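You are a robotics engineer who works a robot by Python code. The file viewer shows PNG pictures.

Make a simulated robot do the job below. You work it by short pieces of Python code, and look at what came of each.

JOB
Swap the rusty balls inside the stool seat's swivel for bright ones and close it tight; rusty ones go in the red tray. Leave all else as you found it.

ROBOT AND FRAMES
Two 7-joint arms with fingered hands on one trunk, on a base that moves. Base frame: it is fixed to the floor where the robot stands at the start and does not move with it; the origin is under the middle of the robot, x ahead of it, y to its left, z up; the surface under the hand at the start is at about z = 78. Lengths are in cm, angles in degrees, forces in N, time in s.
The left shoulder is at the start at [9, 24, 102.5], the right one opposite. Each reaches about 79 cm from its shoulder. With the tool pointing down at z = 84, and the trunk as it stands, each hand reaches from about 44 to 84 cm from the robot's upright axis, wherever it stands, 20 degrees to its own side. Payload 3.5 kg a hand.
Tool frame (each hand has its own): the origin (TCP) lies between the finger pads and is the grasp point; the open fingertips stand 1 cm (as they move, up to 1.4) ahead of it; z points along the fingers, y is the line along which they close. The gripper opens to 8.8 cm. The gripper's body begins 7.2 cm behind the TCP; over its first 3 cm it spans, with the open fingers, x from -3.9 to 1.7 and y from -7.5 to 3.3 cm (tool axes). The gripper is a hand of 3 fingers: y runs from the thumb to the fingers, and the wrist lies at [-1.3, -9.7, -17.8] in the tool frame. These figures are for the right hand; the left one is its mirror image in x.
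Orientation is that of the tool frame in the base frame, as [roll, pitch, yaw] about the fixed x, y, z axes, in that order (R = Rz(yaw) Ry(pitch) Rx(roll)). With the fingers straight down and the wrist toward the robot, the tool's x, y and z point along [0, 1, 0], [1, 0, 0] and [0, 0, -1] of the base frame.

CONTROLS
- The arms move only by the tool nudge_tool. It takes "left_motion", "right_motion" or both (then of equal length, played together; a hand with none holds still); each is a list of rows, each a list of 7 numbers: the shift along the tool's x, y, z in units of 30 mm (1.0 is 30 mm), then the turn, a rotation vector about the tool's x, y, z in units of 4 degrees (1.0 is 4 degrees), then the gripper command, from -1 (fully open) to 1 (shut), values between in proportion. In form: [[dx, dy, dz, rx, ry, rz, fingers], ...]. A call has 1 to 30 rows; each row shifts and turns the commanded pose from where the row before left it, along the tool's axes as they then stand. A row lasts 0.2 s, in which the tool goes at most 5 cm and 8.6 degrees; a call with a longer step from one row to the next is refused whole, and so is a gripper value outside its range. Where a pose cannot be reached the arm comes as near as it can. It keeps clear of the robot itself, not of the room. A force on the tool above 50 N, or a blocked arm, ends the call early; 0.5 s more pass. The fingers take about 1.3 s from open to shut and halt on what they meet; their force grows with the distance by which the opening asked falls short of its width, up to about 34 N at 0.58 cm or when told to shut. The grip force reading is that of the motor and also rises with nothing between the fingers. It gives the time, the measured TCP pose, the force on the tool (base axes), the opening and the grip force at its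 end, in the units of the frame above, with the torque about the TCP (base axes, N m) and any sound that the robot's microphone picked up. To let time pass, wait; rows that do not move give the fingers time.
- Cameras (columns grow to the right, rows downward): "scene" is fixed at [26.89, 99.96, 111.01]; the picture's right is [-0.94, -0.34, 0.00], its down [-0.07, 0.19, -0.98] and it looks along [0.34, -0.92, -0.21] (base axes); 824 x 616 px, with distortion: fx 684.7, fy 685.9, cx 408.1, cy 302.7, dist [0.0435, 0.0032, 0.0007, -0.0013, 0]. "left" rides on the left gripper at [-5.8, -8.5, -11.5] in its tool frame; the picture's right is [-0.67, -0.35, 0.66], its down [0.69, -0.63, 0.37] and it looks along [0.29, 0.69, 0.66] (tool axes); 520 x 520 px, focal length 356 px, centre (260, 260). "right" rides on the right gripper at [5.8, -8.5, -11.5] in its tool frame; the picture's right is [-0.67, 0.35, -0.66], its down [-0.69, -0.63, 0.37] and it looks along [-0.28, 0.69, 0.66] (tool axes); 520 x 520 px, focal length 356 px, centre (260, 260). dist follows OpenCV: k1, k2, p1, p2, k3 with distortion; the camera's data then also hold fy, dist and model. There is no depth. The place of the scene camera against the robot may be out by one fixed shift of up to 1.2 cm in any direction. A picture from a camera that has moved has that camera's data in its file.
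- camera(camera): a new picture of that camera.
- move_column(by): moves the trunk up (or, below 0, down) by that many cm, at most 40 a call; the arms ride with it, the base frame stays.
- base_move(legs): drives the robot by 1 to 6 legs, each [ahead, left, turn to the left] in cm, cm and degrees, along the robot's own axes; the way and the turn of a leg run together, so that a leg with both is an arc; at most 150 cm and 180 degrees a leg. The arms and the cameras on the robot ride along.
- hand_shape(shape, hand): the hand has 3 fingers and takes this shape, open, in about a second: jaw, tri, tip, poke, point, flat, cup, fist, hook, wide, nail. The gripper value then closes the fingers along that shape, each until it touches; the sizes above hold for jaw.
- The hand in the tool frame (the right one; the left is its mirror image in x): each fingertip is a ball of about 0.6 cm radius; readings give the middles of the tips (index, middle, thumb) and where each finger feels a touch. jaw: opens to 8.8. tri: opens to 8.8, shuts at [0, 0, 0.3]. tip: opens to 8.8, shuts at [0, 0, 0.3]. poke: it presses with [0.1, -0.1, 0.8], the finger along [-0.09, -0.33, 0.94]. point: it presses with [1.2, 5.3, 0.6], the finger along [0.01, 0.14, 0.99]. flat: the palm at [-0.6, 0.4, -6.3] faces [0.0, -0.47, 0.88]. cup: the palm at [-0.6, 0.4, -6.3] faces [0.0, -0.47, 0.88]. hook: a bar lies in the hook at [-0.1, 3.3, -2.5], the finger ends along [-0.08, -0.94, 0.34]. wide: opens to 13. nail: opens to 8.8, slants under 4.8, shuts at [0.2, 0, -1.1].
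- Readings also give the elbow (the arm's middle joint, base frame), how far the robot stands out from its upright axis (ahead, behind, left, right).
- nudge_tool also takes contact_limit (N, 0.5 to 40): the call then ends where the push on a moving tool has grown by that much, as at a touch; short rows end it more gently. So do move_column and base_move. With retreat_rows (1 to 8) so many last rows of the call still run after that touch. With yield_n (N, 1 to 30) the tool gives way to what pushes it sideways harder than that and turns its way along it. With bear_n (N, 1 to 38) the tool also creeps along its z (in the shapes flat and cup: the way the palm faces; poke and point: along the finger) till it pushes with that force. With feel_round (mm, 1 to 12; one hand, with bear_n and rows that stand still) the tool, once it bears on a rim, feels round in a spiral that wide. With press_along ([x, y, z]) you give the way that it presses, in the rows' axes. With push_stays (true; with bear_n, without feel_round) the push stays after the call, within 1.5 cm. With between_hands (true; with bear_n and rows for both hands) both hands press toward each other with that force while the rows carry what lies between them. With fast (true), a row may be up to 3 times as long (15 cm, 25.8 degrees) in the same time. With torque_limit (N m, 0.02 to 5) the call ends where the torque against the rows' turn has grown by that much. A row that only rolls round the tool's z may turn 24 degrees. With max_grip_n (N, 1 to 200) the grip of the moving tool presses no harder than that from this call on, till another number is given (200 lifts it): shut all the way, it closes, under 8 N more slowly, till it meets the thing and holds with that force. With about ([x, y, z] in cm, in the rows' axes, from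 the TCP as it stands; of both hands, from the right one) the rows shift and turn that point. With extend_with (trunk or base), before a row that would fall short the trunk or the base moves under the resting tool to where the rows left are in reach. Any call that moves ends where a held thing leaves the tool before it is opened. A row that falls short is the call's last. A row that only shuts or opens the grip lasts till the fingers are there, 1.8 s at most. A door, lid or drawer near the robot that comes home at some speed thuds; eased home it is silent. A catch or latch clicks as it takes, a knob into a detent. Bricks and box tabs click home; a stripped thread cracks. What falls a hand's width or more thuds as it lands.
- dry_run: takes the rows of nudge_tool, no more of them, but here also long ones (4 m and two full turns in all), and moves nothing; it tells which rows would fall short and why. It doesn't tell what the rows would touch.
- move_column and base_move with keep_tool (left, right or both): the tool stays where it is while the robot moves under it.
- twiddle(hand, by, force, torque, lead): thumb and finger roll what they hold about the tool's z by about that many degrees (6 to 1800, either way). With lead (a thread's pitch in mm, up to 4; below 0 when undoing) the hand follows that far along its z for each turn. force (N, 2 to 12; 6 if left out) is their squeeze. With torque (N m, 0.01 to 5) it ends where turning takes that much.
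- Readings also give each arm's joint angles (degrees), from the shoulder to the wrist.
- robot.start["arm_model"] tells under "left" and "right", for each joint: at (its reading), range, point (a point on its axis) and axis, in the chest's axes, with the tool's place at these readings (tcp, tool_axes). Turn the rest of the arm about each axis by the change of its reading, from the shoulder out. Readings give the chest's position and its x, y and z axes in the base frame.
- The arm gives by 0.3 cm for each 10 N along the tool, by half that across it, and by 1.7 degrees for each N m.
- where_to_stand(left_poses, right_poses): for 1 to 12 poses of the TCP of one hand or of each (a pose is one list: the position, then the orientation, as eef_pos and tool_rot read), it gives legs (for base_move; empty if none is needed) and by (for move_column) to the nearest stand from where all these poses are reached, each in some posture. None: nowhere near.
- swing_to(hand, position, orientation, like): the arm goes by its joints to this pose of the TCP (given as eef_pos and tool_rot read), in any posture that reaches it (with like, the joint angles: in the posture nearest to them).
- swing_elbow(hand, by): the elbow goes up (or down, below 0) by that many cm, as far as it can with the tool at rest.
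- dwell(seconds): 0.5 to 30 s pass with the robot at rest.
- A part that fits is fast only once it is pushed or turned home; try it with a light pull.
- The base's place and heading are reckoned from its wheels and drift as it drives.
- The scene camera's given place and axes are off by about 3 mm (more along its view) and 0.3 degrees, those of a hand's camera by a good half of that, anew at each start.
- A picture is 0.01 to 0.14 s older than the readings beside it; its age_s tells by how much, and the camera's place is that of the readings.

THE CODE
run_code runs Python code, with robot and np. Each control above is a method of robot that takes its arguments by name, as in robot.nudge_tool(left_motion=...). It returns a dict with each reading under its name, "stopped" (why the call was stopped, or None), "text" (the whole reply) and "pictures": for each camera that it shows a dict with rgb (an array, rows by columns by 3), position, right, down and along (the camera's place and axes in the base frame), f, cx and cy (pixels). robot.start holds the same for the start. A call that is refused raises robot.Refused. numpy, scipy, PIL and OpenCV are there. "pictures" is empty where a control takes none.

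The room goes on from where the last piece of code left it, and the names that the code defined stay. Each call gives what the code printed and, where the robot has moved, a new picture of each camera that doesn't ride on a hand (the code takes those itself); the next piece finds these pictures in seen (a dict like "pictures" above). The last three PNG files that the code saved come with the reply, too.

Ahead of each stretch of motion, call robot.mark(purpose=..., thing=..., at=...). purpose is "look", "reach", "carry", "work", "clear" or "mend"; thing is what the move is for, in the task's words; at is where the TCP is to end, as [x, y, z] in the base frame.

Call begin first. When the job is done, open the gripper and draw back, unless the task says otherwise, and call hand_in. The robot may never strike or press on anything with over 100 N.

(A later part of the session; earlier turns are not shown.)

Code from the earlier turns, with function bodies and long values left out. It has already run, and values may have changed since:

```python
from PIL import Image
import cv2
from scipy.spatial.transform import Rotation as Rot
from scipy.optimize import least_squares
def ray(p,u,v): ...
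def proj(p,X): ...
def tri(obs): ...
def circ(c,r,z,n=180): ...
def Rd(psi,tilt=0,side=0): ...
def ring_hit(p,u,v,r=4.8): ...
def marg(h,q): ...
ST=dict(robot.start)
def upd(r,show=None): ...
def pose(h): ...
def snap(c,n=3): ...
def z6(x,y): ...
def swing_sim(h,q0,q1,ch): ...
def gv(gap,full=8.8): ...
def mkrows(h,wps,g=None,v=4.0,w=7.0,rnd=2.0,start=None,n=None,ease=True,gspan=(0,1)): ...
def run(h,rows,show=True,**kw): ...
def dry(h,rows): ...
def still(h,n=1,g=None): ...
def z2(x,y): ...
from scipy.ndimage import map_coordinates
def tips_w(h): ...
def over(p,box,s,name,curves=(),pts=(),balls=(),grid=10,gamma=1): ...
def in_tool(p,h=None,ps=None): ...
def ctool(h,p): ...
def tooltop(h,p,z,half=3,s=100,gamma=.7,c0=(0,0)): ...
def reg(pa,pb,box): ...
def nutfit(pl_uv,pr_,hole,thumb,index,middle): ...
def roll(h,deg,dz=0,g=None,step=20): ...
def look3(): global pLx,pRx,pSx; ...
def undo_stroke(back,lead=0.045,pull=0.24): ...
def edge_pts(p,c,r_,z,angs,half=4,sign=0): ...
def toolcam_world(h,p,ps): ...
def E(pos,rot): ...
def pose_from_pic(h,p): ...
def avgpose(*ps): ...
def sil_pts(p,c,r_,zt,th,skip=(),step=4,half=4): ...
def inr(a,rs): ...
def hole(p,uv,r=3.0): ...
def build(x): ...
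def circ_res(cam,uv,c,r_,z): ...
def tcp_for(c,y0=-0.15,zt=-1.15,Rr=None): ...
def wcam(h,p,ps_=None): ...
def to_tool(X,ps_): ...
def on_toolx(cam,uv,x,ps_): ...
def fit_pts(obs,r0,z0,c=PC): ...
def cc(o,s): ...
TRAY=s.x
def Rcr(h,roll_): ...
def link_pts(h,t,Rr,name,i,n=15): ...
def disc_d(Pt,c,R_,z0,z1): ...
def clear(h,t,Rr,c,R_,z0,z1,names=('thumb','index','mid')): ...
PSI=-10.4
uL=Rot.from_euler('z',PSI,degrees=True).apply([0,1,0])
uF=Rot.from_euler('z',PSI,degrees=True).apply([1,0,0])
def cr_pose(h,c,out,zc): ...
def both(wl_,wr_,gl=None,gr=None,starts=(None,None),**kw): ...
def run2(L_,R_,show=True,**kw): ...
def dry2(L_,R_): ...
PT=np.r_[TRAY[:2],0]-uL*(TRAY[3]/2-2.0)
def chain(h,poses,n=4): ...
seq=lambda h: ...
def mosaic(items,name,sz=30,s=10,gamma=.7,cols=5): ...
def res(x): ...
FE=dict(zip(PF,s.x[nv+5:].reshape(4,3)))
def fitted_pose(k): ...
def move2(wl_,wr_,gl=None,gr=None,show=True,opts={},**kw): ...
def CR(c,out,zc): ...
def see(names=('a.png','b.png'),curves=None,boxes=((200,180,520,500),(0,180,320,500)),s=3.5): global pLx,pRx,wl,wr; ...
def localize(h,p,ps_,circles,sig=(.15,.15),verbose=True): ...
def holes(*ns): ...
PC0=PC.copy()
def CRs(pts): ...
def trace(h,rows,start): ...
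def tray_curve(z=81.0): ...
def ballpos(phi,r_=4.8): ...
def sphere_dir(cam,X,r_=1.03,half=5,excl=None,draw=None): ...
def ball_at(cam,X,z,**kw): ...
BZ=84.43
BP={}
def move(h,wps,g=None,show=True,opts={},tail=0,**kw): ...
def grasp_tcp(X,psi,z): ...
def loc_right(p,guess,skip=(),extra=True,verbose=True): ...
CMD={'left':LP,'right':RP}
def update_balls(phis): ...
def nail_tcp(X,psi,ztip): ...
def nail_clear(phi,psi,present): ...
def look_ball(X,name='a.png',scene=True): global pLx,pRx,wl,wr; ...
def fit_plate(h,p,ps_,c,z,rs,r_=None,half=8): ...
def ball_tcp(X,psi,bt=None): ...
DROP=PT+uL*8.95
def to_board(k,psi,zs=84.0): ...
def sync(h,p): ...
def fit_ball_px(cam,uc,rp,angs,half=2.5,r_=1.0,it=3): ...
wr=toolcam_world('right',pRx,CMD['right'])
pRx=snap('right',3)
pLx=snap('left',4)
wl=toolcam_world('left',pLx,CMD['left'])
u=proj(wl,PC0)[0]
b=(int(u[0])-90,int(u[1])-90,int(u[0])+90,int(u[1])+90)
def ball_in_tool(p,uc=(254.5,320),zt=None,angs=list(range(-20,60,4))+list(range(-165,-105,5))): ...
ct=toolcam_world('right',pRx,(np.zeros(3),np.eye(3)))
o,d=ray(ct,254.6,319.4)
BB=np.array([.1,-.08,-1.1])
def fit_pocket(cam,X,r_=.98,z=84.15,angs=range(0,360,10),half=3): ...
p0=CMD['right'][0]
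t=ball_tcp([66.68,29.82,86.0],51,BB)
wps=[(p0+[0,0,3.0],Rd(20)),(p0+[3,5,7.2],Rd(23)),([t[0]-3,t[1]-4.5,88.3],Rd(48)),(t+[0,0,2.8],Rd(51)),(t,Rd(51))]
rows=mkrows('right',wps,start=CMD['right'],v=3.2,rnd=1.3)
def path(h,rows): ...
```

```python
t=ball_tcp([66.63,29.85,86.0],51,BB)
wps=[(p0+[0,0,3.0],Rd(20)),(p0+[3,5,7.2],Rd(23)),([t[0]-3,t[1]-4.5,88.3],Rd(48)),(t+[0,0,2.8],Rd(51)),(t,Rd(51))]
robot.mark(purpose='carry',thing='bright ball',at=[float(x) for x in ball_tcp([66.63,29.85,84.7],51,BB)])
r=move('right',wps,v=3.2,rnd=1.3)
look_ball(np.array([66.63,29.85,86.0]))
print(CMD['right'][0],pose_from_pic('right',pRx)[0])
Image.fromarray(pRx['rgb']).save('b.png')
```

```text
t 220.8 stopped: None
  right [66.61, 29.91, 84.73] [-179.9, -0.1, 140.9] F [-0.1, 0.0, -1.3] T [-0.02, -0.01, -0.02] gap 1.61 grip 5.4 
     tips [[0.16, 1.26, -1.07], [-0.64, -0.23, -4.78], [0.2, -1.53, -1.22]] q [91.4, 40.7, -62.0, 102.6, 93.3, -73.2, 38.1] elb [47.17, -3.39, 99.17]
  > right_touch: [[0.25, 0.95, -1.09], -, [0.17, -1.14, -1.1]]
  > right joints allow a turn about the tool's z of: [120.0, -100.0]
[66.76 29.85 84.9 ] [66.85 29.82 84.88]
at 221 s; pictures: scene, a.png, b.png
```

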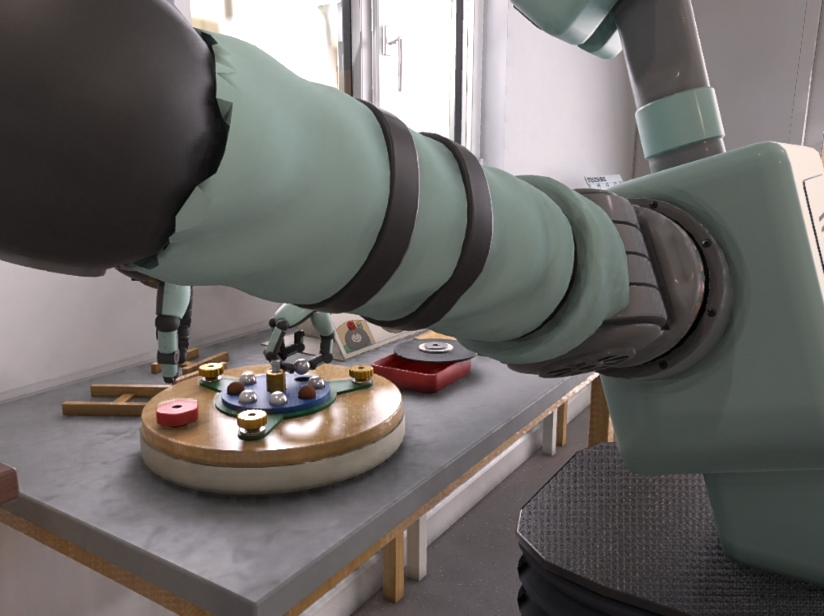

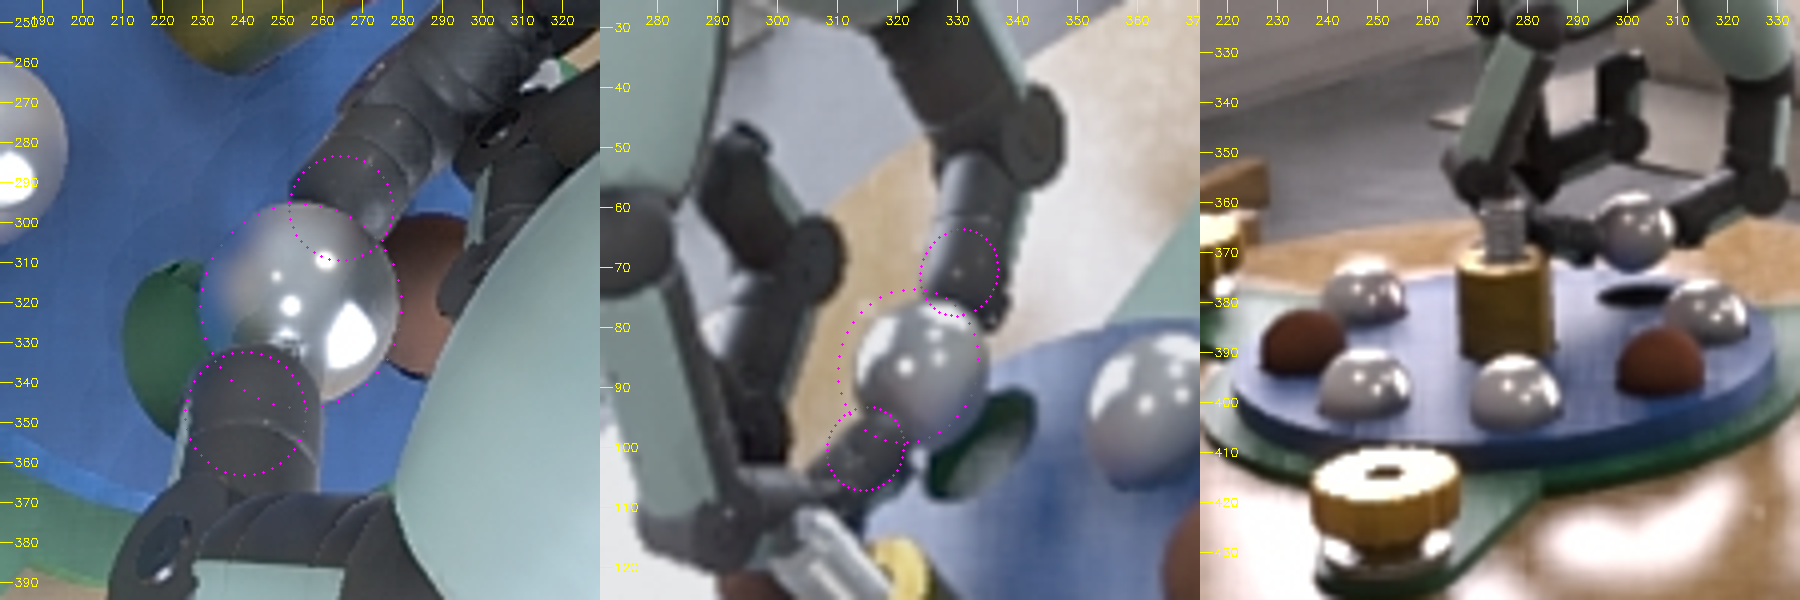

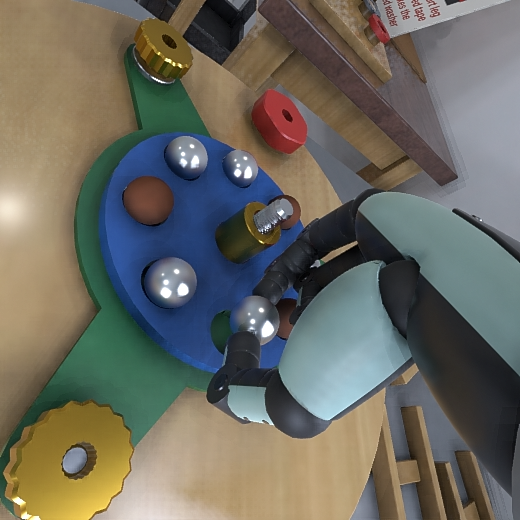

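```python
def pocket_check(phi,zb,angsL=range(0,360,10),angsR=range(0,360,10),name='a.png'):
    Xb=CMD['right'][0]+CMD['right'][1]@BB
    cl=fit_pocket(wl,BP[phi],angs=angsL);cr=fit_pocket(wr,BP[phi],angs=angsR,half=5)
    dl=sphere_dir(wl,Xb);dr=sphere_dir(wr,Xb)
    print('pocket L',cl,'R',cr)
    oL,oR=wl['position'],wr['position']
    uL_=proj(wl,oL+dl[0]*10)[0];uR_=proj(wr,oR+dr[0]*10)[0]
    print('ball px',uL_,uR_,dl[2],dr[2],'tri',tri([(wl,*uL_),(wr,*uR_)]),'cmd',Xb)
    u=proj(wl,Xb)[0]
    a=over(wr,(195,275,295,375),7,None,curves=[circ(cr[0],cr[1],84.15,60)],balls=[(oR+dr[0]/np.sin(dr[1]),1)],gamma=.7)
    b=over(wl,(int(u[0])-25,int(u[1])-20,int(u[0])+25,int(u[1])+30),14,None,curves=[circ(cl[0],cl[1],84.15,60)],balls=[(oL+dl[0]/np.sin(dl[1]),1)],gamma=.7)
    Image.fromarray(np.hstack([a,b])).save(name)
pocket_check(258,86,angsR=range(100,250,6),angsL=list(range(0,240,10)))
for phi in(213,168,123,78): print(phi,(ball_at(wr,BP[phi],BZ,r_=1.0)[0]-BP[phi]).round(2),(ball_at(wl,BP[phi],BZ,r_=1.0)[0]-BP[phi]).round(2))
```

```text
pocket L (array([66.53, 29.8 , 84.43]), np.float64(0.9705546219142872), 22) R (array([66.75, 29.8 , 84.43]), np.float64(1.012057793589787), 25)
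ball px [324.31  87.83] [254.28 320.21] 21 27 tri (array([66.57, 29.91, 85.88]), [0.1, 0.1]) cmd [66.63 29.85 86.  ]
213 [ 0.22 -0.05 -0.  ] [-0.02  0.02 -0.  ]
168 [ 0.13  0.08 -0.  ] [-0.01  0.01 -0.  ]
123 [0.2  0.03 0.  ] [ 0.03 -0.04  0.  ]
78 [ 0.1  -0.04  0.  ] [-0.02  0.06  0.  ]
at 221 s; pictures: a.png
```

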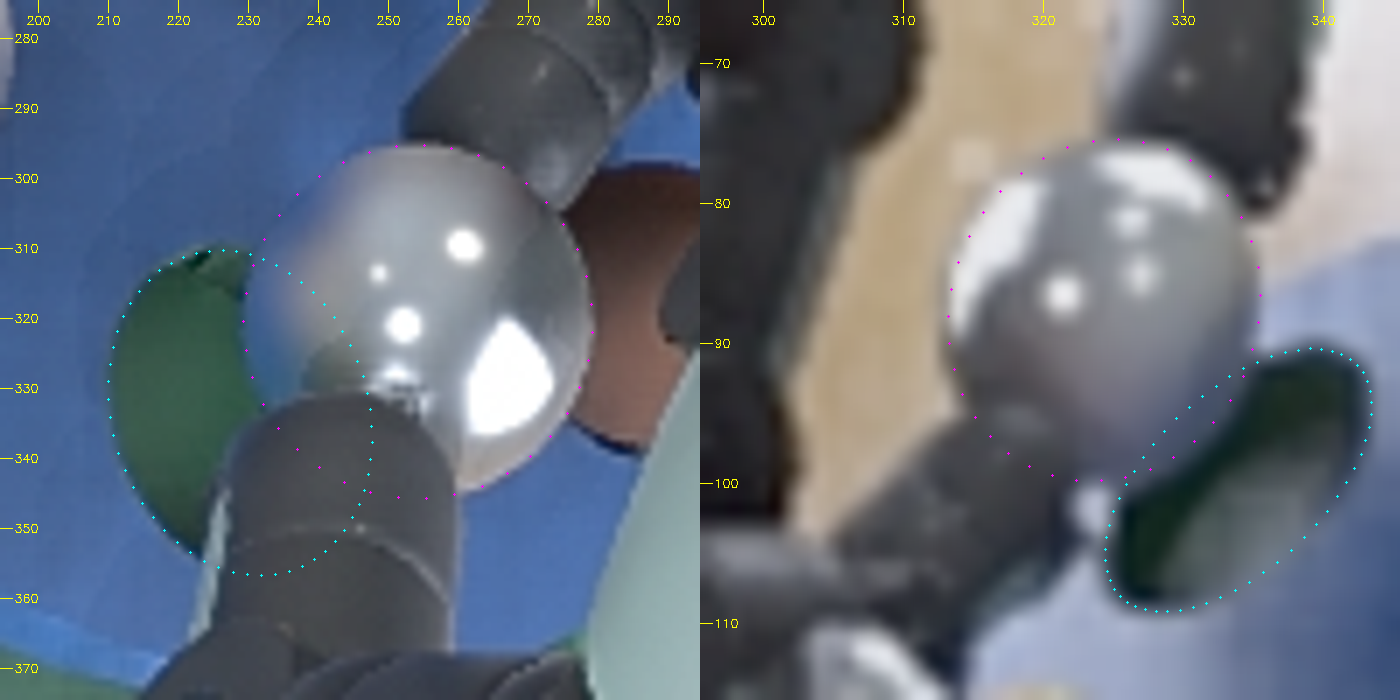

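```python
t=CMD['right'][0]+[0.02,-.06,-1.1]
r=move('right',[(t,Rd(51))],v=.4,opts=dict(contact_limit=1.5))
robot.mark(purpose='clear',thing='bright ball',at=[float(x) for x in t])
r=run('right',still('right',1,gv(3.0)))
look_ball(np.array([66.6,29.85,84.43]))
```

```text
t 222.0 stopped: None
  right [66.65, 29.96, 83.62] [-179.8, -0.1, 140.9] F [-0.9, 0.5, -0.8] T [-0.01, 0.0, -0.02] gap 1.61 grip 5.0 
     tips [[0.16, 1.26, -1.07], [-0.64, -0.23, -4.78], [0.2, -1.53, -1.22]] q [90.2, 40.3, -62.5, 102.5, 91.6, -72.3, 37.8] elb [46.95, -3.39, 98.43]
  > right_touch: [[0.17, 0.89, -1.11], -, [0.21, -1.13, -1.15]]
  > right joints allow a turn about the tool's z of: [110.0, -100.0]
t 223.5 stopped: None
  right [66.57, 29.89, 83.79] [-179.9, -0.1, 140.9] F [-0.3, -0.8, 1.7] T [0.03, -0.01, 0.0] gap 2.98 grip 0.0 
     tips [[0.09, 2.1, -0.99], [-0.7, -0.3, -3.92], [0.13, -2.16, -1.09]] q [90.2, 40.4, -62.4, 102.5, 91.7, -72.3, 37.8] elb [47.43, -3.34, 98.67]
  > right_touch: [[0.39, 1.77, -0.47], -, -]
  > right joints allow a turn about the tool's z of: [110.0, -100.0]
at 224 s; pictures: scene, a.png
```

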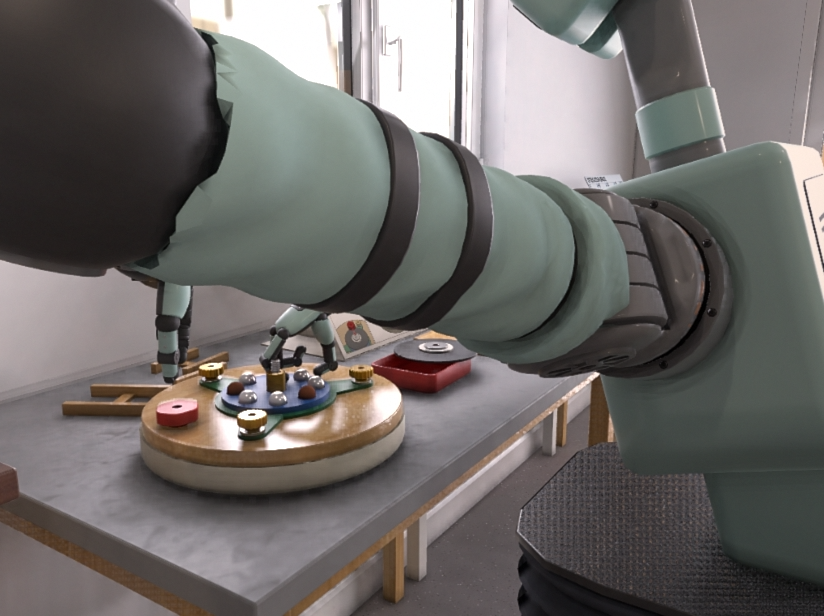

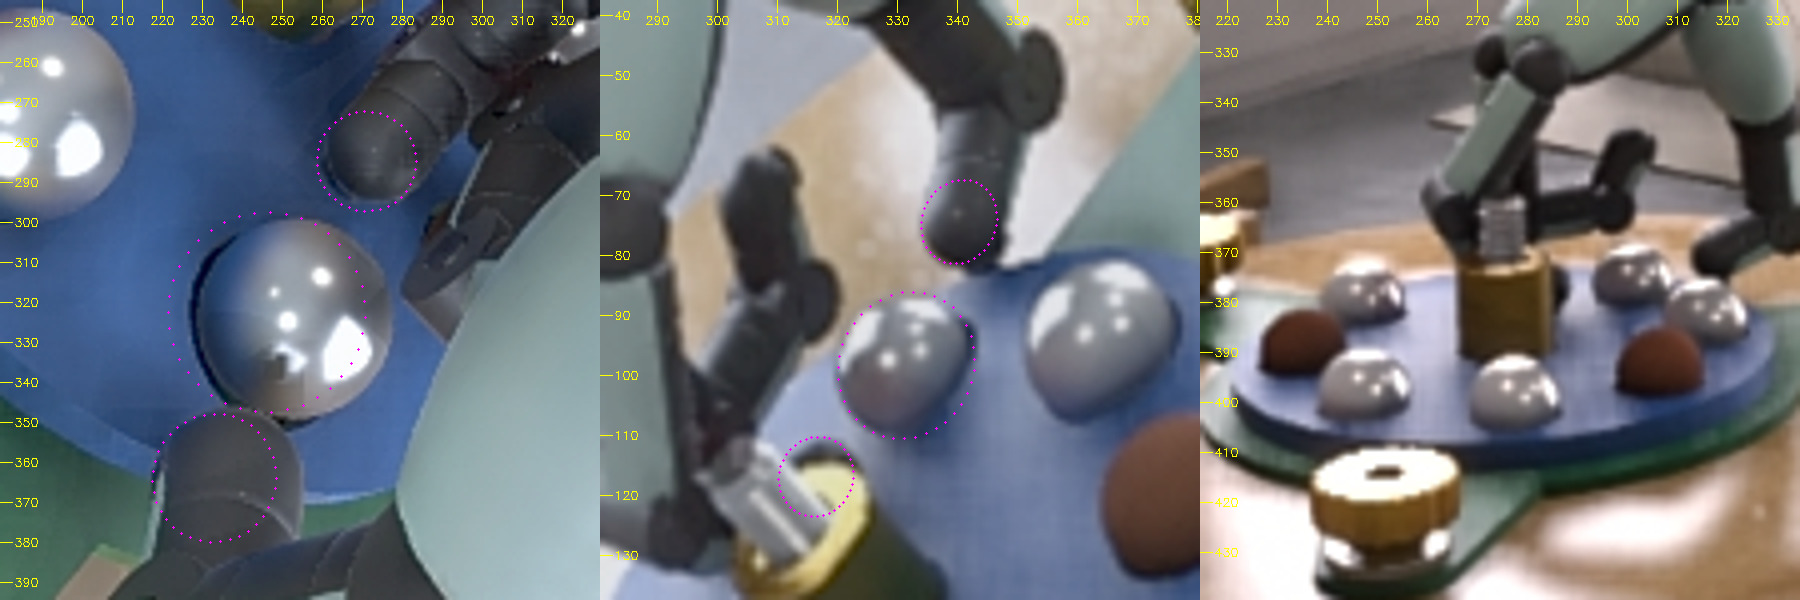

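```python
BP[258]=np.array([66.6,29.85,BZ])
for phi in BP:
    a=ball_at(wl,BP[phi],BZ,r_=1.0);b=ball_at(wr,BP[phi],BZ,r_=1.0);print(phi,BP[phi].round(2),(a[0]-BP[phi]).round(2),a[2],(b[0]-BP[phi]).round(2),b[2])
for phi in(303,168,33):
    print(phi,[(psi,)+nail_clear(phi,psi,BP) for psi in range(-60,120,5) if nail_clear(phi,psi,BP)[0]>.15])
def hop(phi,psi,ztip=86.2,zup=88.0):
    p0,R0=CMD['right'];t=nail_tcp(BP[phi],psi,ztip)
    return [([p0[0],p0[1],zup],R0),([t[0],t[1],zup],Rd(psi)),(t,Rd(psi))]
for psi in(-25,93):
    rows=mkrows('right',hop(303,psi,84.85),start=CMD['right'],v=2.5,w=8,rnd=1.0);dry('right',rows)
```

```text
33 [71.42 36.94 84.43] [-0.08 -0.11  0.  ] 29 [ 0.25 -0.04  0.  ] 20
78 [68.39 38.86 84.43] [-0.02  0.07  0.  ] 24 [0.31 0.24 0.  ] 16
123 [64.97 38.29 84.43] [ 0.05 -0.04  0.  ] 23 [0.26 0.22 0.  ] 14
168 [62.98 35.22 84.43] [ 0.01 -0.   -0.  ] 28 [ 0.21 -0.   -0.  ] 26
213 [63.68 31.8  84.43] [ 0.04 -0.1  -0.  ] 28 [ 0.4   0.05 -0.  ] 16
258 [66.6  29.85 84.43] [-0.15  0.34  0.  ] 17 [ 0.37 -0.06  0.  ] 27
303 [69.96 30.62 84.43] [-0.08  0.38 -0.  ] 13 [ 0.38 -0.2  -0.  ] 8
348 [71.92 33.67 84.43] [-0.11  0.07  0.  ] 17 [-0.38  0.12  0.  ] 10
303 [(-30, 0.22, 'stud'), (-25, 0.53, 'stud'), (-20, 0.36, 258), (90, 0.39, 348), (95, 0.58, 'sleeve'), (100, 0.23, 'sleeve')]
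168 [(-45, 0.38, 213), (-40, 0.56, 'sleeve'), (-35, 0.2, 'sleeve'), (30, 0.28, 123)]
33 [(-5, 0.25, 78), (0, 0.47, 78), (5, 0.35, 'stud'), (55, 0.16, 'stud'), (60, 0.45, 'stud'), (65, 0.31, 348)]
DRY 17 every row is in reach
right fingertips at the last pose, as now bent (base frame): [[71.9, 29.8, 84.6], [69.3, 30.1, 87.5], [68.0, 31.6, 84.6]]
DRY 12 every row is in reach
right fingertips at the last pose, as now bent (base frame): [[69.7, 33.1, 84.6], [70.6, 30.7, 87.5], [69.9, 28.7, 84.6]]
at 224 s; pictures: scene
```

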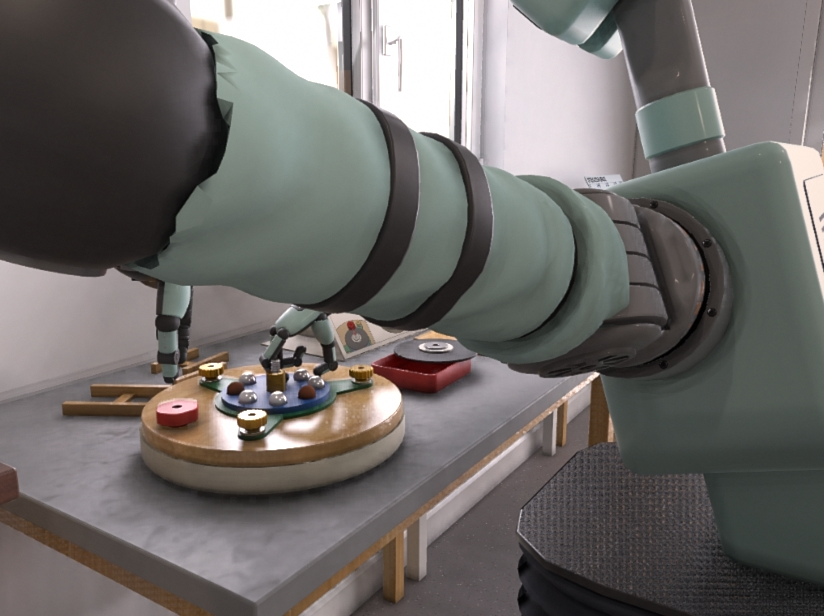

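```python
BP[303]=np.array([69.92,30.57,BZ])
p0,R0=CMD['right'];t=nail_tcp(BP[303],-25,85.9)
robot.mark(purpose='reach',thing='rusty ball',at=[float(x) for x in nail_tcp(BP[303],-25,84.8)])
wps=[(p0+[0,0,2.5],Rd(51)),([t[0],t[1],86.3],Rd(-25)),(t,Rd(-25))]
r=move('right',wps,v=2.2,w=8.4,rnd=.7)
look_ball(BP[303])
print(CMD['right'][0],pose_from_pic('right',pRx)[0])
for phi in BP:
    a=ball_at(wl,BP[phi],BZ,r_=1.0);b=ball_at(wr,BP[phi],BZ,r_=1.0);print(phi,BP[phi].round(2),(a[0]-BP[phi]).round(2),a[2],(b[0]-BP[phi]).round(2),b[2])
Image.fromarray(pRx['rgb']).save('b.png')
```

```text
t 227.1 stopped: None
  right [69.88, 30.57, 84.44] [-179.9, 0.2, 65.1] F [0.4, -0.2, 0.3] T [0.01, -0.02, -0.04] gap 3.04 grip 0.1 
     tips [[0.09, 2.1, -0.99], [-0.7, -0.3, -3.92], [0.13, -2.16, -1.09]] q [111.1, 26.1, -81.9, 92.9, 94.8, -110.5, 139.9] elb [50.87, 6.72, 106.37]
  > right joints allow a turn about the tool's z of: [40.0, -170.0]
[70.03 30.41 84.73] [70.03 30.59 84.68]
33 [71.42 36.94 84.43] [-0.09 -0.12  0.  ] 29 [ 0.15 -0.39  0.  ] 8
78 [68.39 38.86 84.43] [-0.03  0.08  0.  ] 26 [ 0.19 -0.22  0.  ] 9
123 [64.97 38.29 84.43] [ 0.05 -0.1   0.  ] 28 [0.08 0.15 0.  ] 4
168 [62.98 35.22 84.43] [ 0.01  0.01 -0.  ] 29 [ 0.1  -0.02 -0.  ] 2
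213 [63.68 31.8  84.43] [ 0.   -0.01 -0.  ] 26 [ 0.1  -0.09 -0.  ] 5
258 [66.6  29.85 84.43] [-0.2   1.25  0.  ] 15 [ 0.05 -0.04  0.  ] 14
303 [69.92 30.57 84.43] [-0.16  0.09  0.  ] 23 [ 0.3  -0.43  0.  ] 15
348 [71.92 33.67 84.43] [-0.13  0.07  0.  ] 18 [ 0.04 -0.23  0.  ] 10
at 227 s; pictures: scene, a.png, b.png
```

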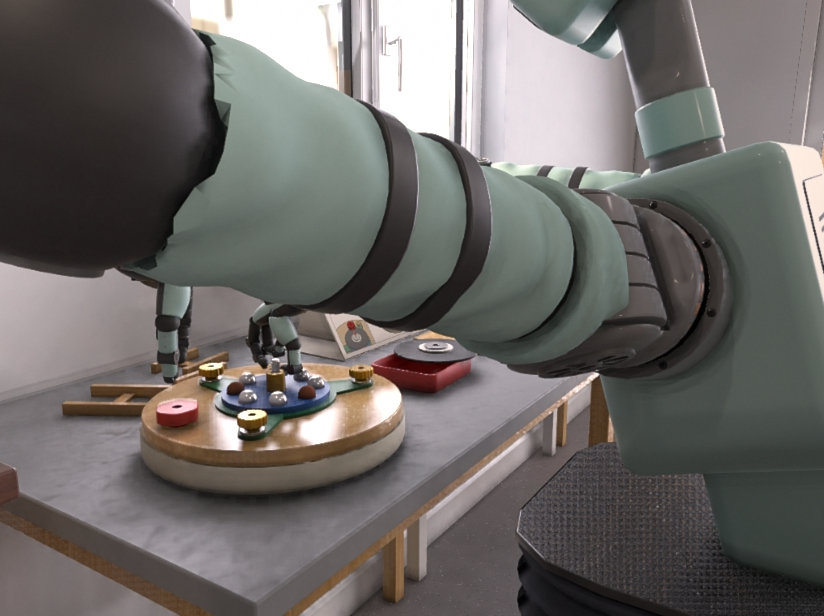

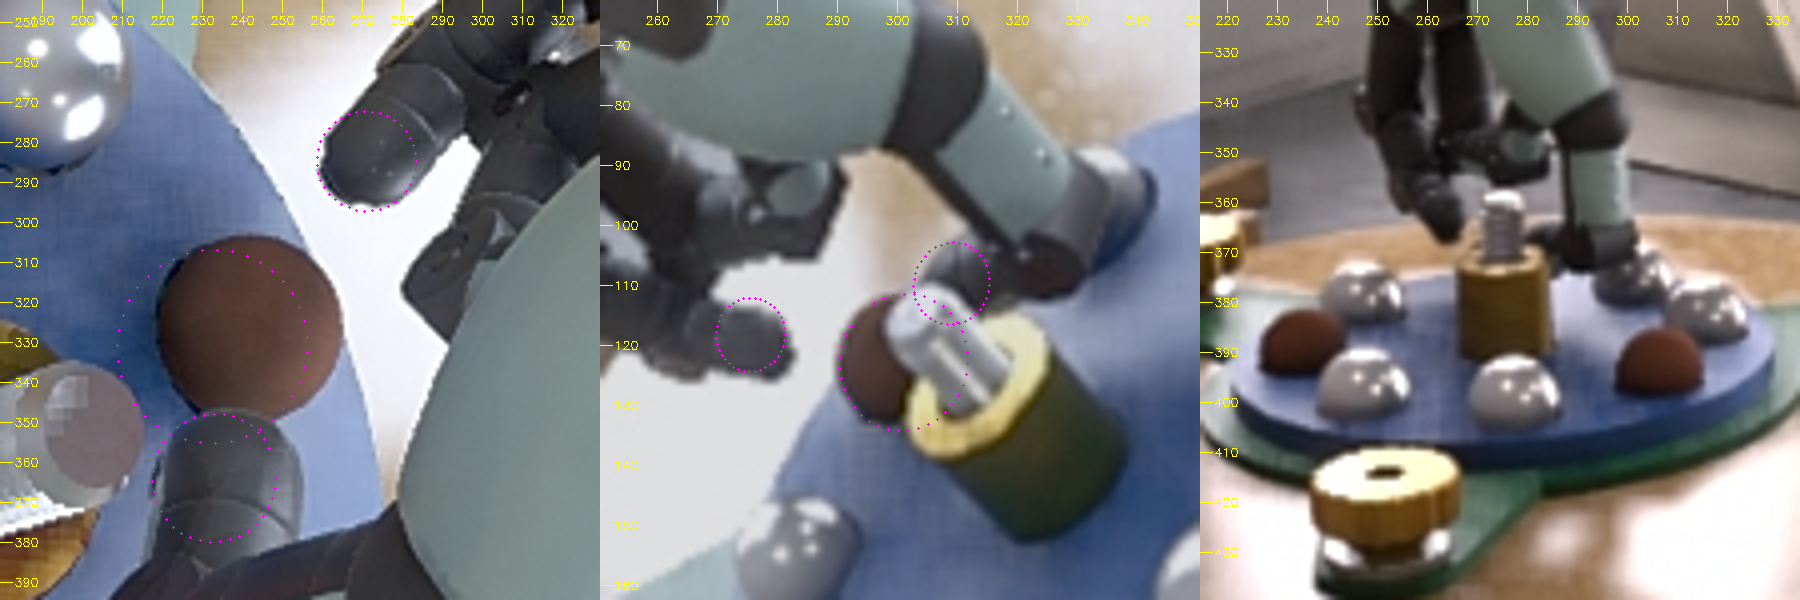

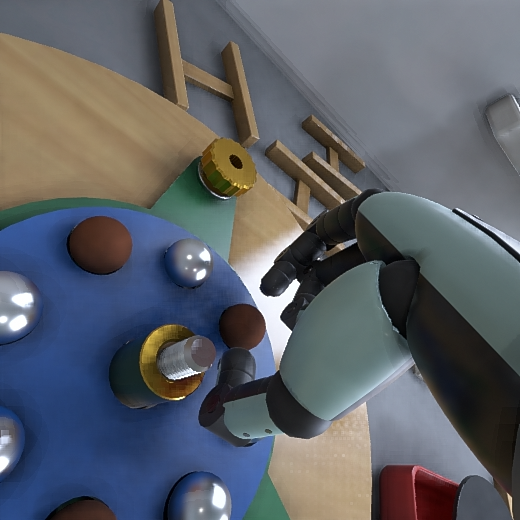

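```python
def fit_ball_any(cam,X,angs=range(0,360,6),r_=1.0,half=9):
    """outline fit with colour edges; coarse search first"""
    img=255*(cam['rgb']/255.)**.7;o=cam['position'];d=np.array(X,float)-o;al=np.arcsin(r_/np.linalg.norm(d));d/=np.linalg.norm(d)
    gm=np.sqrt(sum(cv2.Sobel(cv2.GaussianBlur(img[:,:,k],(0,0),.7),cv2.CV_64F,a,1-a)**2 for k in range(3) for a in(0,1)));gm=np.minimum(gm,120)
    e1=np.cross(d,[0,0,1.]);e1/=np.linalg.norm(e1);e2=np.cross(e1,d);A=np.radians(np.array(list(angs)))[:,None]
    best=None
    for sc in(.97,1,1.03):
        U=proj(cam,o+10*(np.cos(al*sc)*d+np.sin(al*sc)*(np.cos(A)*e1+np.sin(A)*e2)))
        for dx in np.arange(-half,half+.1,1):
            for dy in np.arange(-half,half+.1,1):
                v=map_coordinates(gm,[U[:,1]+dy,U[:,0]+dx],order=1).mean()
                if best is None or v>best[0]: best=(v,dx,dy,sc)
    uc=proj(cam,o+10*d)[0]+best[1:3];d=ray(cam,*uc)[1]
    return sphere_dir(cam,o+d*r_/np.sin(al*best[3]),r_=r_,half=2)
def loc_balls(cam,phis,half=11):
    obs={}
    for phi in phis:
        d,al,n=fit_ball_any(cam,BP[phi],angs=range(-20,200,6),half=half);obs[phi]=(d,al,n)
    def f(x):
        out=[]
        for phi,(d,al,n) in obs.items():
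            v=BP[phi]-cam['position']-x;L=np.linalg.norm(v)
            out+=list((v-d*L)/.05*(n/29)**2)+[(L-1/np.sin(al))/.35*(n/29)**2]
        return np.r_[out,x[2]/.25]
    s=least_squares(f,np.zeros(3),loss='soft_l1');x=s.x
    res={phi:cam['position']+x+d*(BZ-cam['position'][2]-x[2])/d[2] for phi,(d,al,n) in obs.items()}
    print('hand offset',x.round(2),{phi:((res[phi]-BP[phi])[:2].round(2).tolist(),int(obs[phi][2]),round(float(np.linalg.norm(res[phi]-cam['position']-x)*np.sin(obs[phi][1])),3)) for phi in obs})
    return x,res
x,res=loc_balls(wr,[303,348,33,78,258])
w2=dict(wr);w2['position']=wr['position']+x
over(w2,(0,190,300,520),3.2,'a.png',balls=[(res[k],1) for k in res],curves=[circ(PC0,6.17,84.15),circ(PC0,1.08,86.4,40),circ(FE['n3'],.355,85.26,20)])
```

```text
hand offset [-0.23  0.4  -0.05] {303: ([0.07, -0.03], 25, 1.003), 348: ([0.15, -0.1], 22, 0.92), 33: ([-0.11, 0.02], 27, 1.005), 78: ([-0.06, 0.34], 10, 0.954), 258: ([-0.14, 0.46], 15, 1.074)}
at 227 s; pictures: a.png
```

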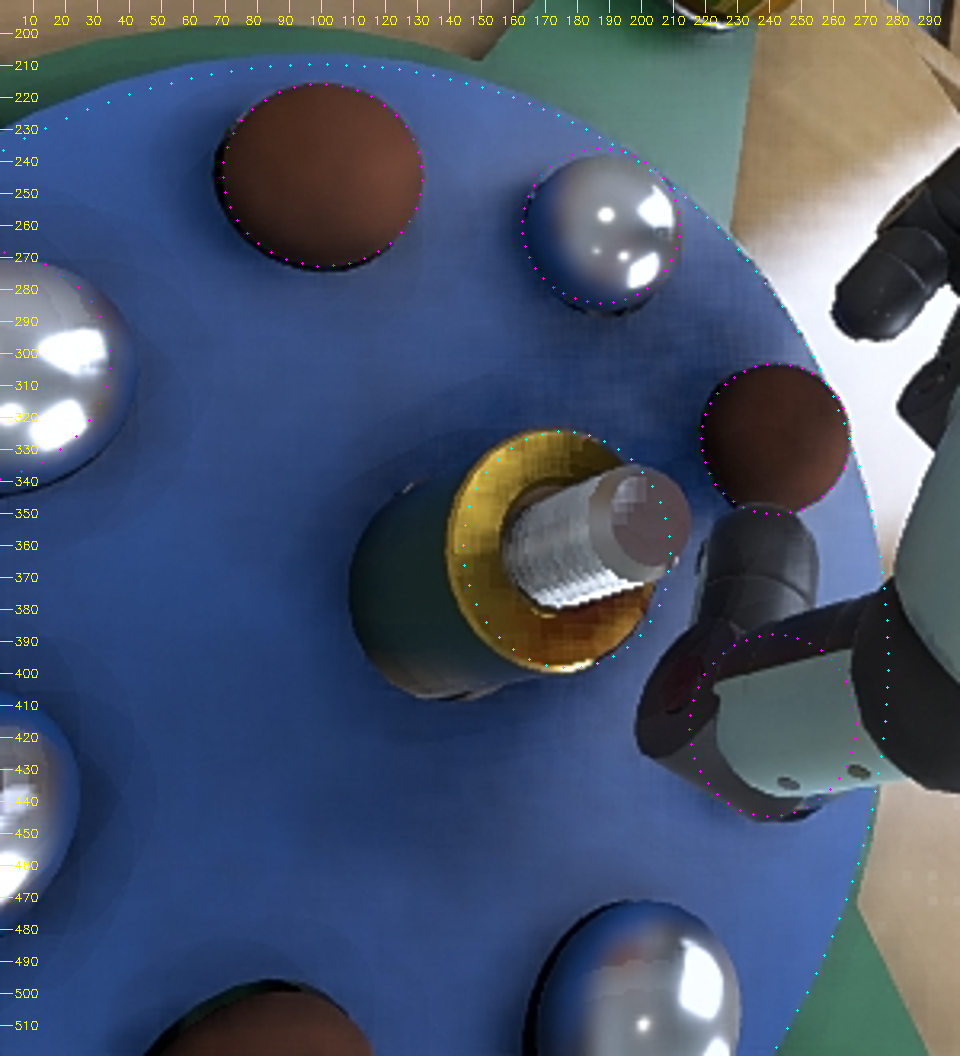

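```python
def ball_tool(p,Xw,dz=0,half=11):
    """ball in the tool frame, with the hand dz above its commanded height"""
    w_=toolcam_world('right',p,CMD['right']);d,al,n=fit_ball_any(w_,Xw,angs=range(-20,200,6),half=half)
    o=w_['position']+[0,0,dz];X=o+d*(Xw[2]-o[2])/d[2]
    return CMD['right'][1].T@(X-CMD['right'][0]-[0,0,dz]),np.linalg.norm(X-o)*np.sin(al),n
bt,rr,n=ball_tool(pRx,BP[303],-.15);print(bt,rr,n)
p0,R0=CMD['right'];sh=R0@np.array([bt[0]-.14,bt[1]+.08,0]);print(sh)
t=p0+sh+[0,0,-1.1]
r=move('right',[(p0+sh+[0,0,-.25],R0),(t,R0)],v=.4,rnd=.15,opts=dict(contact_limit=2))
look_ball(BP[303])
print(CMD['right'][0],pose_from_pic('right',pRx)[0]);print(ball_tool(pRx,BP[303],0))
```

```text
[-0.12  0.21  0.15] 0.9943627753227138 25
[ 0.15 -0.36  0.  ]
t 228.9 stopped: stopped in row 5 (right hand): the force on the tool changed by as much as was asked; the commanded pose now lies on the row's line, as far along as the tool got
  right [69.96, 30.17, 83.69] [-179.9, 0.1, 65.1] F [-0.4, 0.2, -0.9] T [-0.01, -0.02, 0.02] gap 3.07 grip 0.0 
     tips [[0.09, 2.1, -0.99], [-0.7, -0.3, -3.92], [0.08, -2.2, -1.18]] q [110.0, 26.3, -82.3, 93.2, 93.3, -109.7, 139.7] elb [50.81, 5.84, 105.57]
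  > right joints allow a turn about the tool's z of: [40.0, -170.0]
  > stopped in row 5 (right hand): the force on the tool changed by as much as was asked; the commanded pose now lies on the row's line, as far along as the tool got
[69.96 30.17 83.69] [69.94 30.15 83.66]
(array([ 0.17, -0.03, -0.74]), np.float64(0.9957365969646871), np.int64(23))
at 229 s; pictures: scene, a.png
```

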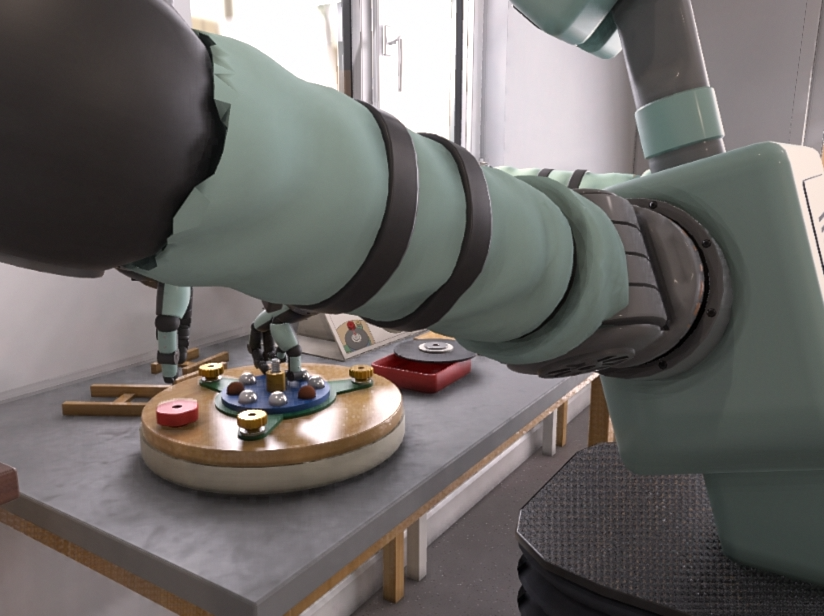

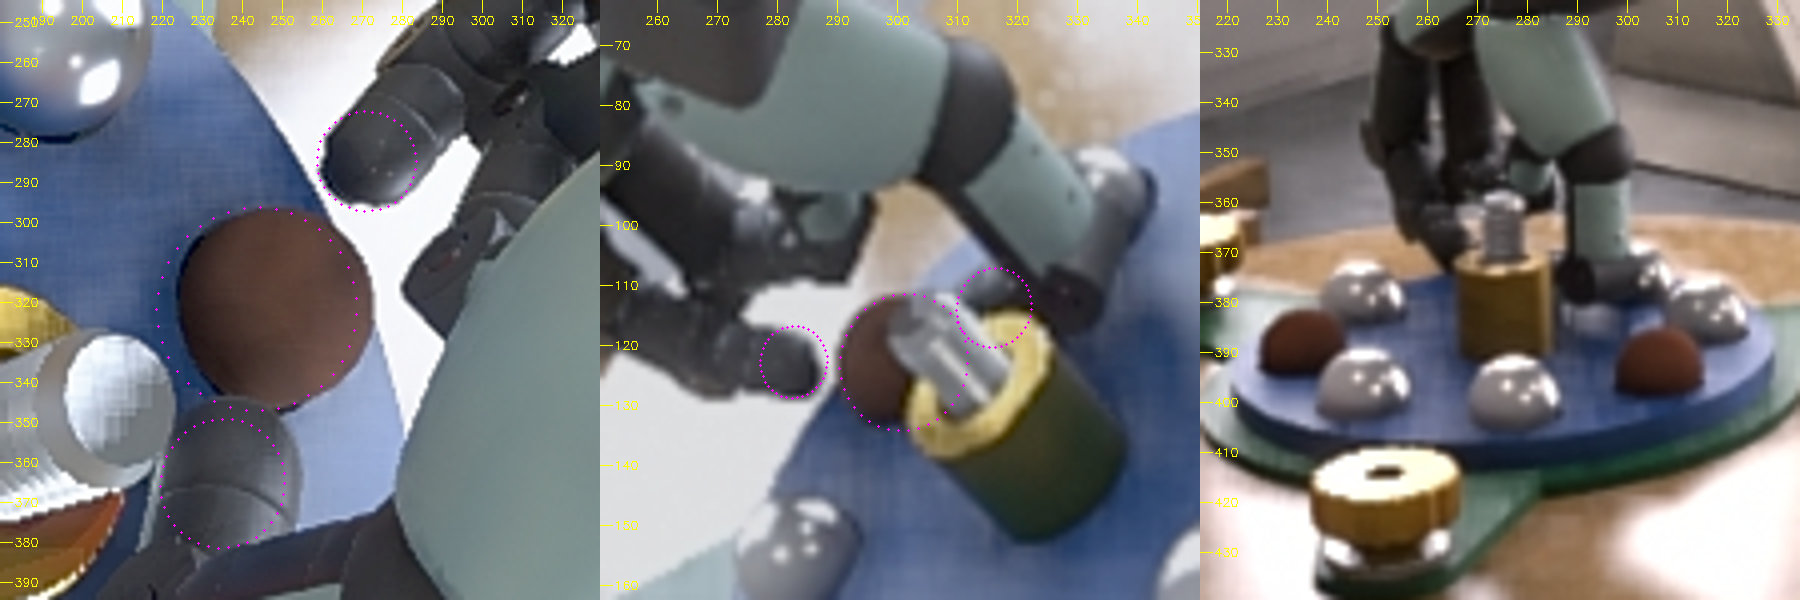

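```python
r=run('right',still('right',1,gv(2.45)))
r=run('right',still('right',2)+still('right',1,1.0)+still('right',3,1.0),max_grip_n=5,bear_n=2.5)
look_ball(BP[303])
print(pose_from_pic('right',pRx)[0])
```

```text
t 229.8 stopped: None
  right [69.96, 30.18, 83.69] [-179.9, 0.1, 65.1] F [-0.1, -0.1, 0.9] T [-0.04, -0.02, 0.02] gap 2.36 grip 0.0 
     tips [[0.29, 1.63, -1.19], [-0.64, -0.29, -4.15], [0.25, -1.74, -1.18]] q [110.0, 26.3, -82.3, 93.1, 93.3, -109.7, 139.7] elb [50.81, 5.84, 105.57]
  > right joints allow a turn about the tool's z of: [40.0, -170.0]
t 231.5 stopped: None
  right [69.97, 30.15, 83.64] [-179.9, 0.1, 65.1] F [0.0, -0.6, 1.5] T [0.01, -0.01, 0.02] gap 1.54 grip 4.7 
     tips [[0.34, 1.25, -1.1], [-0.73, -0.29, -4.45], [0.27, -1.52, -1.26]] q [109.9, 26.3, -82.3, 93.1, 93.2, -109.6, 139.6] elb [50.81, 5.84, 105.57]
  > right_touch: [[0.29, 0.91, -0.72], -, [0.34, -1.09, -0.62]]
  > right joints allow a turn about the tool's z of: [40.0, -170.0]
[69.95 30.16 83.63]
at 232 s; pictures: scene, a.png
```

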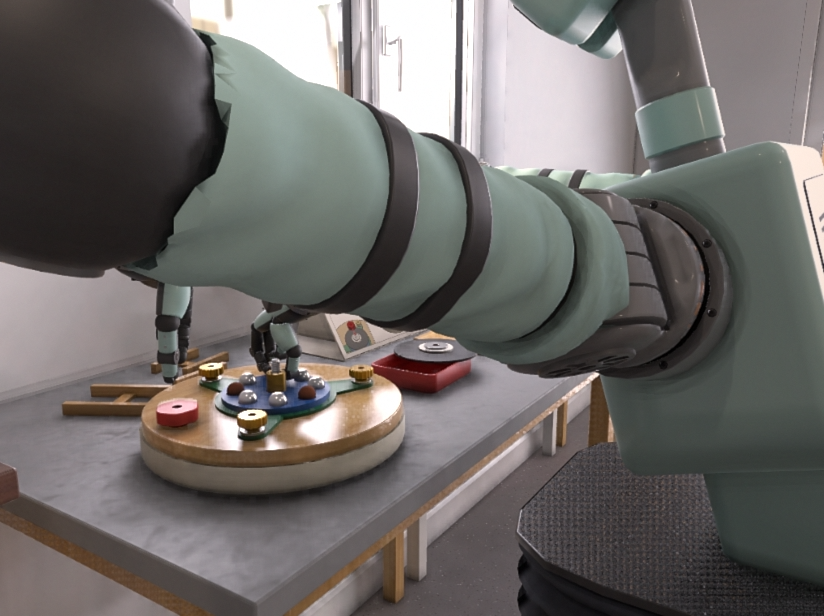

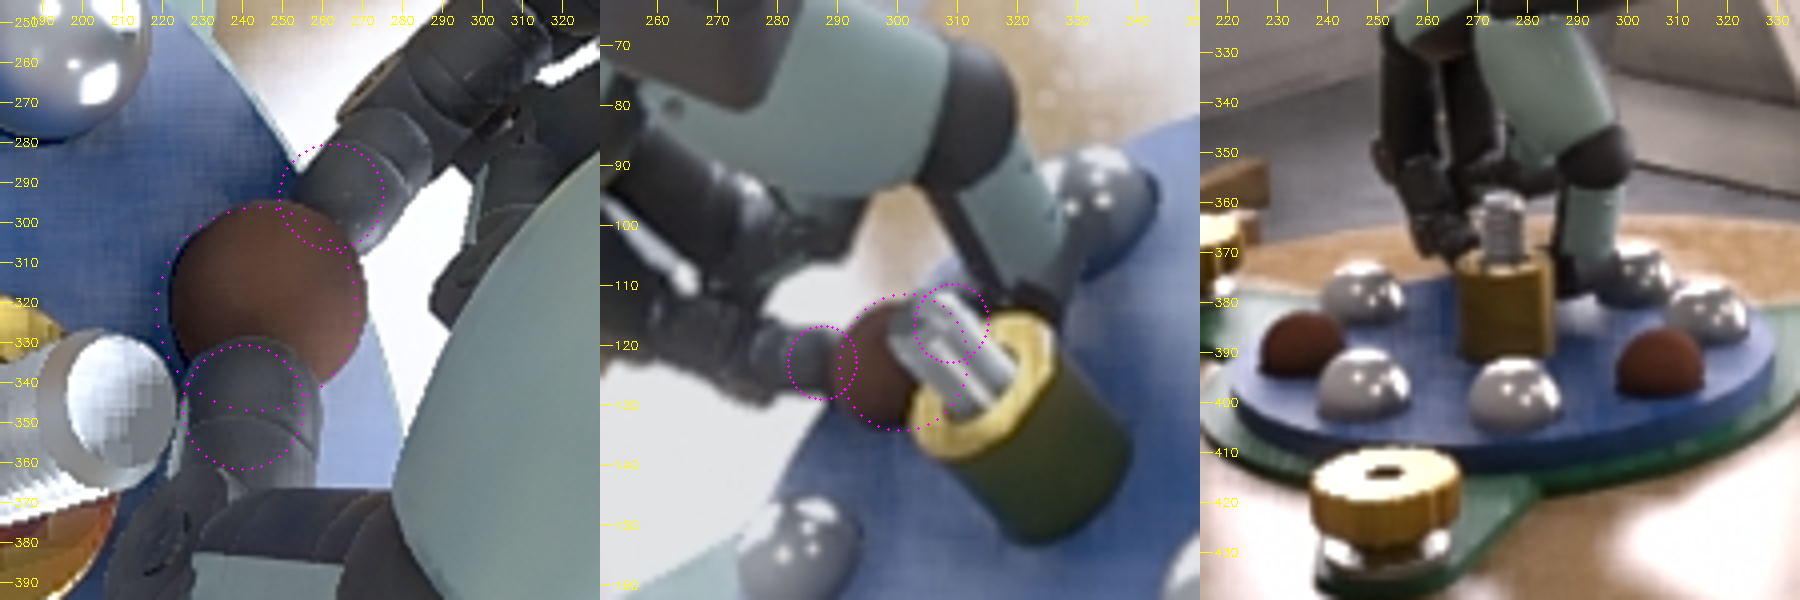

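```python
sync('right',pRx);CMD['right']=(CMD['right'][0],Rd(-25))
p0=CMD['right'][0];print(DROP,uF,uL,PT,TRAY)
D2=np.r_[np.array(DROP)[:2]+uF[:2]*2.3,81.7];t=ball_tcp(D2,PSI);print(t)
wps=[(p0+[0,0,1.2],Rd(-25)),(p0+[0,0,3.6],Rd(-25)),([67.5,24,87.6],Rd(-20)),([t[0]+.5,t[1]+2,86.2],Rd(PSI)),(t+[0,0,2.6],Rd(PSI)),(t,Rd(PSI))]
lift=[[0,0,-.4/3,0,0,0,1.],[0,0,-.8/3,0,0,0,1.]]
rows=lift+mkrows('right',wps[1:],start=(wps[0][0],Rd(-25)),v=2.6,rnd=1.1)
dry('right',rows);print(path('right',rows).round(2))
```

```text
[59.93 10.93  0.  ] [ 0.98 -0.18  0.  ] [0.18 0.98 0.  ] [58.32  2.13  0.  ] [ 59.1    6.41 -10.41  12.71  10.67  81.  ]
[62.43 10.27 80.85]
DRY 16 every row is in reach
right fingertips at the last pose, as now bent (base frame): [[63.7, 10.3, 81.9], [62.0, 9.7, 85.5], [61.0, 10.8, 82.0]]
[[69.96 30.16 84.05]
 [69.96 30.16 84.85]
 [69.95 30.14 85.4 ]
 [69.84 29.86 86.69]
 [69.21 28.28 87.34]
 [68.28 25.95 87.49]
 [67.35 23.61 87.51]
 [66.43 21.27 87.27]
 [65.52 18.93 86.99]
 [64.61 16.59 86.72]
 [63.7  14.25 86.43]
 [62.93 12.15 85.71]
 [62.56 10.82 84.05]
 [62.44 10.33 82.4 ]
 [62.43 10.28 81.25]
 [62.43 10.27 80.85]]
at 232 s; pictures: scene
```

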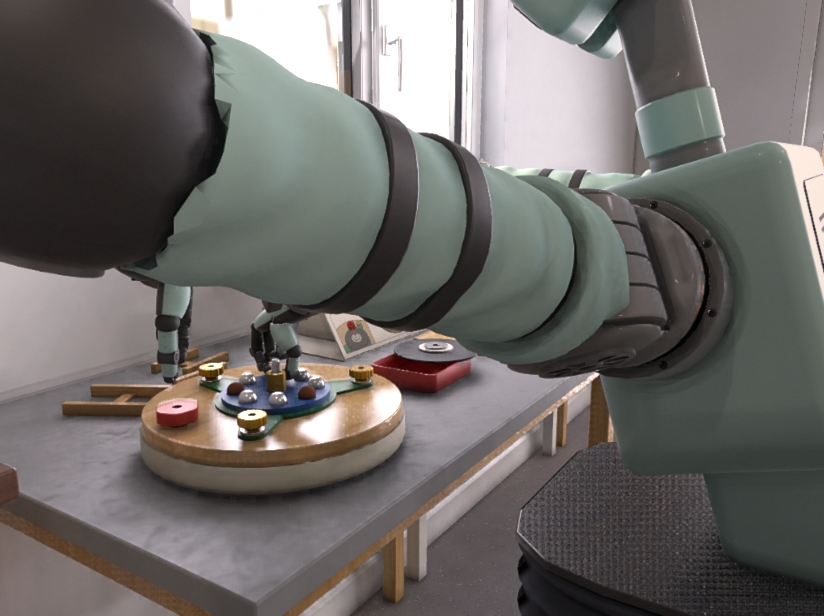

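```python
robot.mark(purpose='carry',thing='rusty ball',at=[float(x) for x in t])
r=run('right',rows);CMD['right']=(t,Rd(PSI)) if not r['stopped'] else pose('right')
pRx=snap('right',2);wr=toolcam_world('right',pRx,CMD['right'])
over(wr,(0,100,420,520),2.5,'a.png',balls=[(D2,1),(np.r_[D2[:2],79.3],1),(np.r_[np.array(DROP)[:2],79.3],1)],gamma=.7,grid=20)
```

```text
t 235.3 stopped: None
  right [62.44, 10.21, 80.82] [-179.8, 0.1, 79.8] F [-0.1, 0.0, -0.7] T [-0.02, 0.01, 0.04] gap 1.36 grip 2.6 
     tips [[0.2, 1.12, -1.04], [-0.68, -0.27, -4.63], [0.11, -1.49, -1.08]] q [88.4, 68.7, -74.0, 126.7, 74.4, -89.1, 109.5] elb [38.06, -13.93, 103.19]
  > right_touch: [[0.2, 0.8, -0.78], -, [0.26, -1.11, -0.63]]
  > right joints allow a turn about the tool's z of: [40.0, -150.0]
at 235 s; pictures: scene, a.png
```

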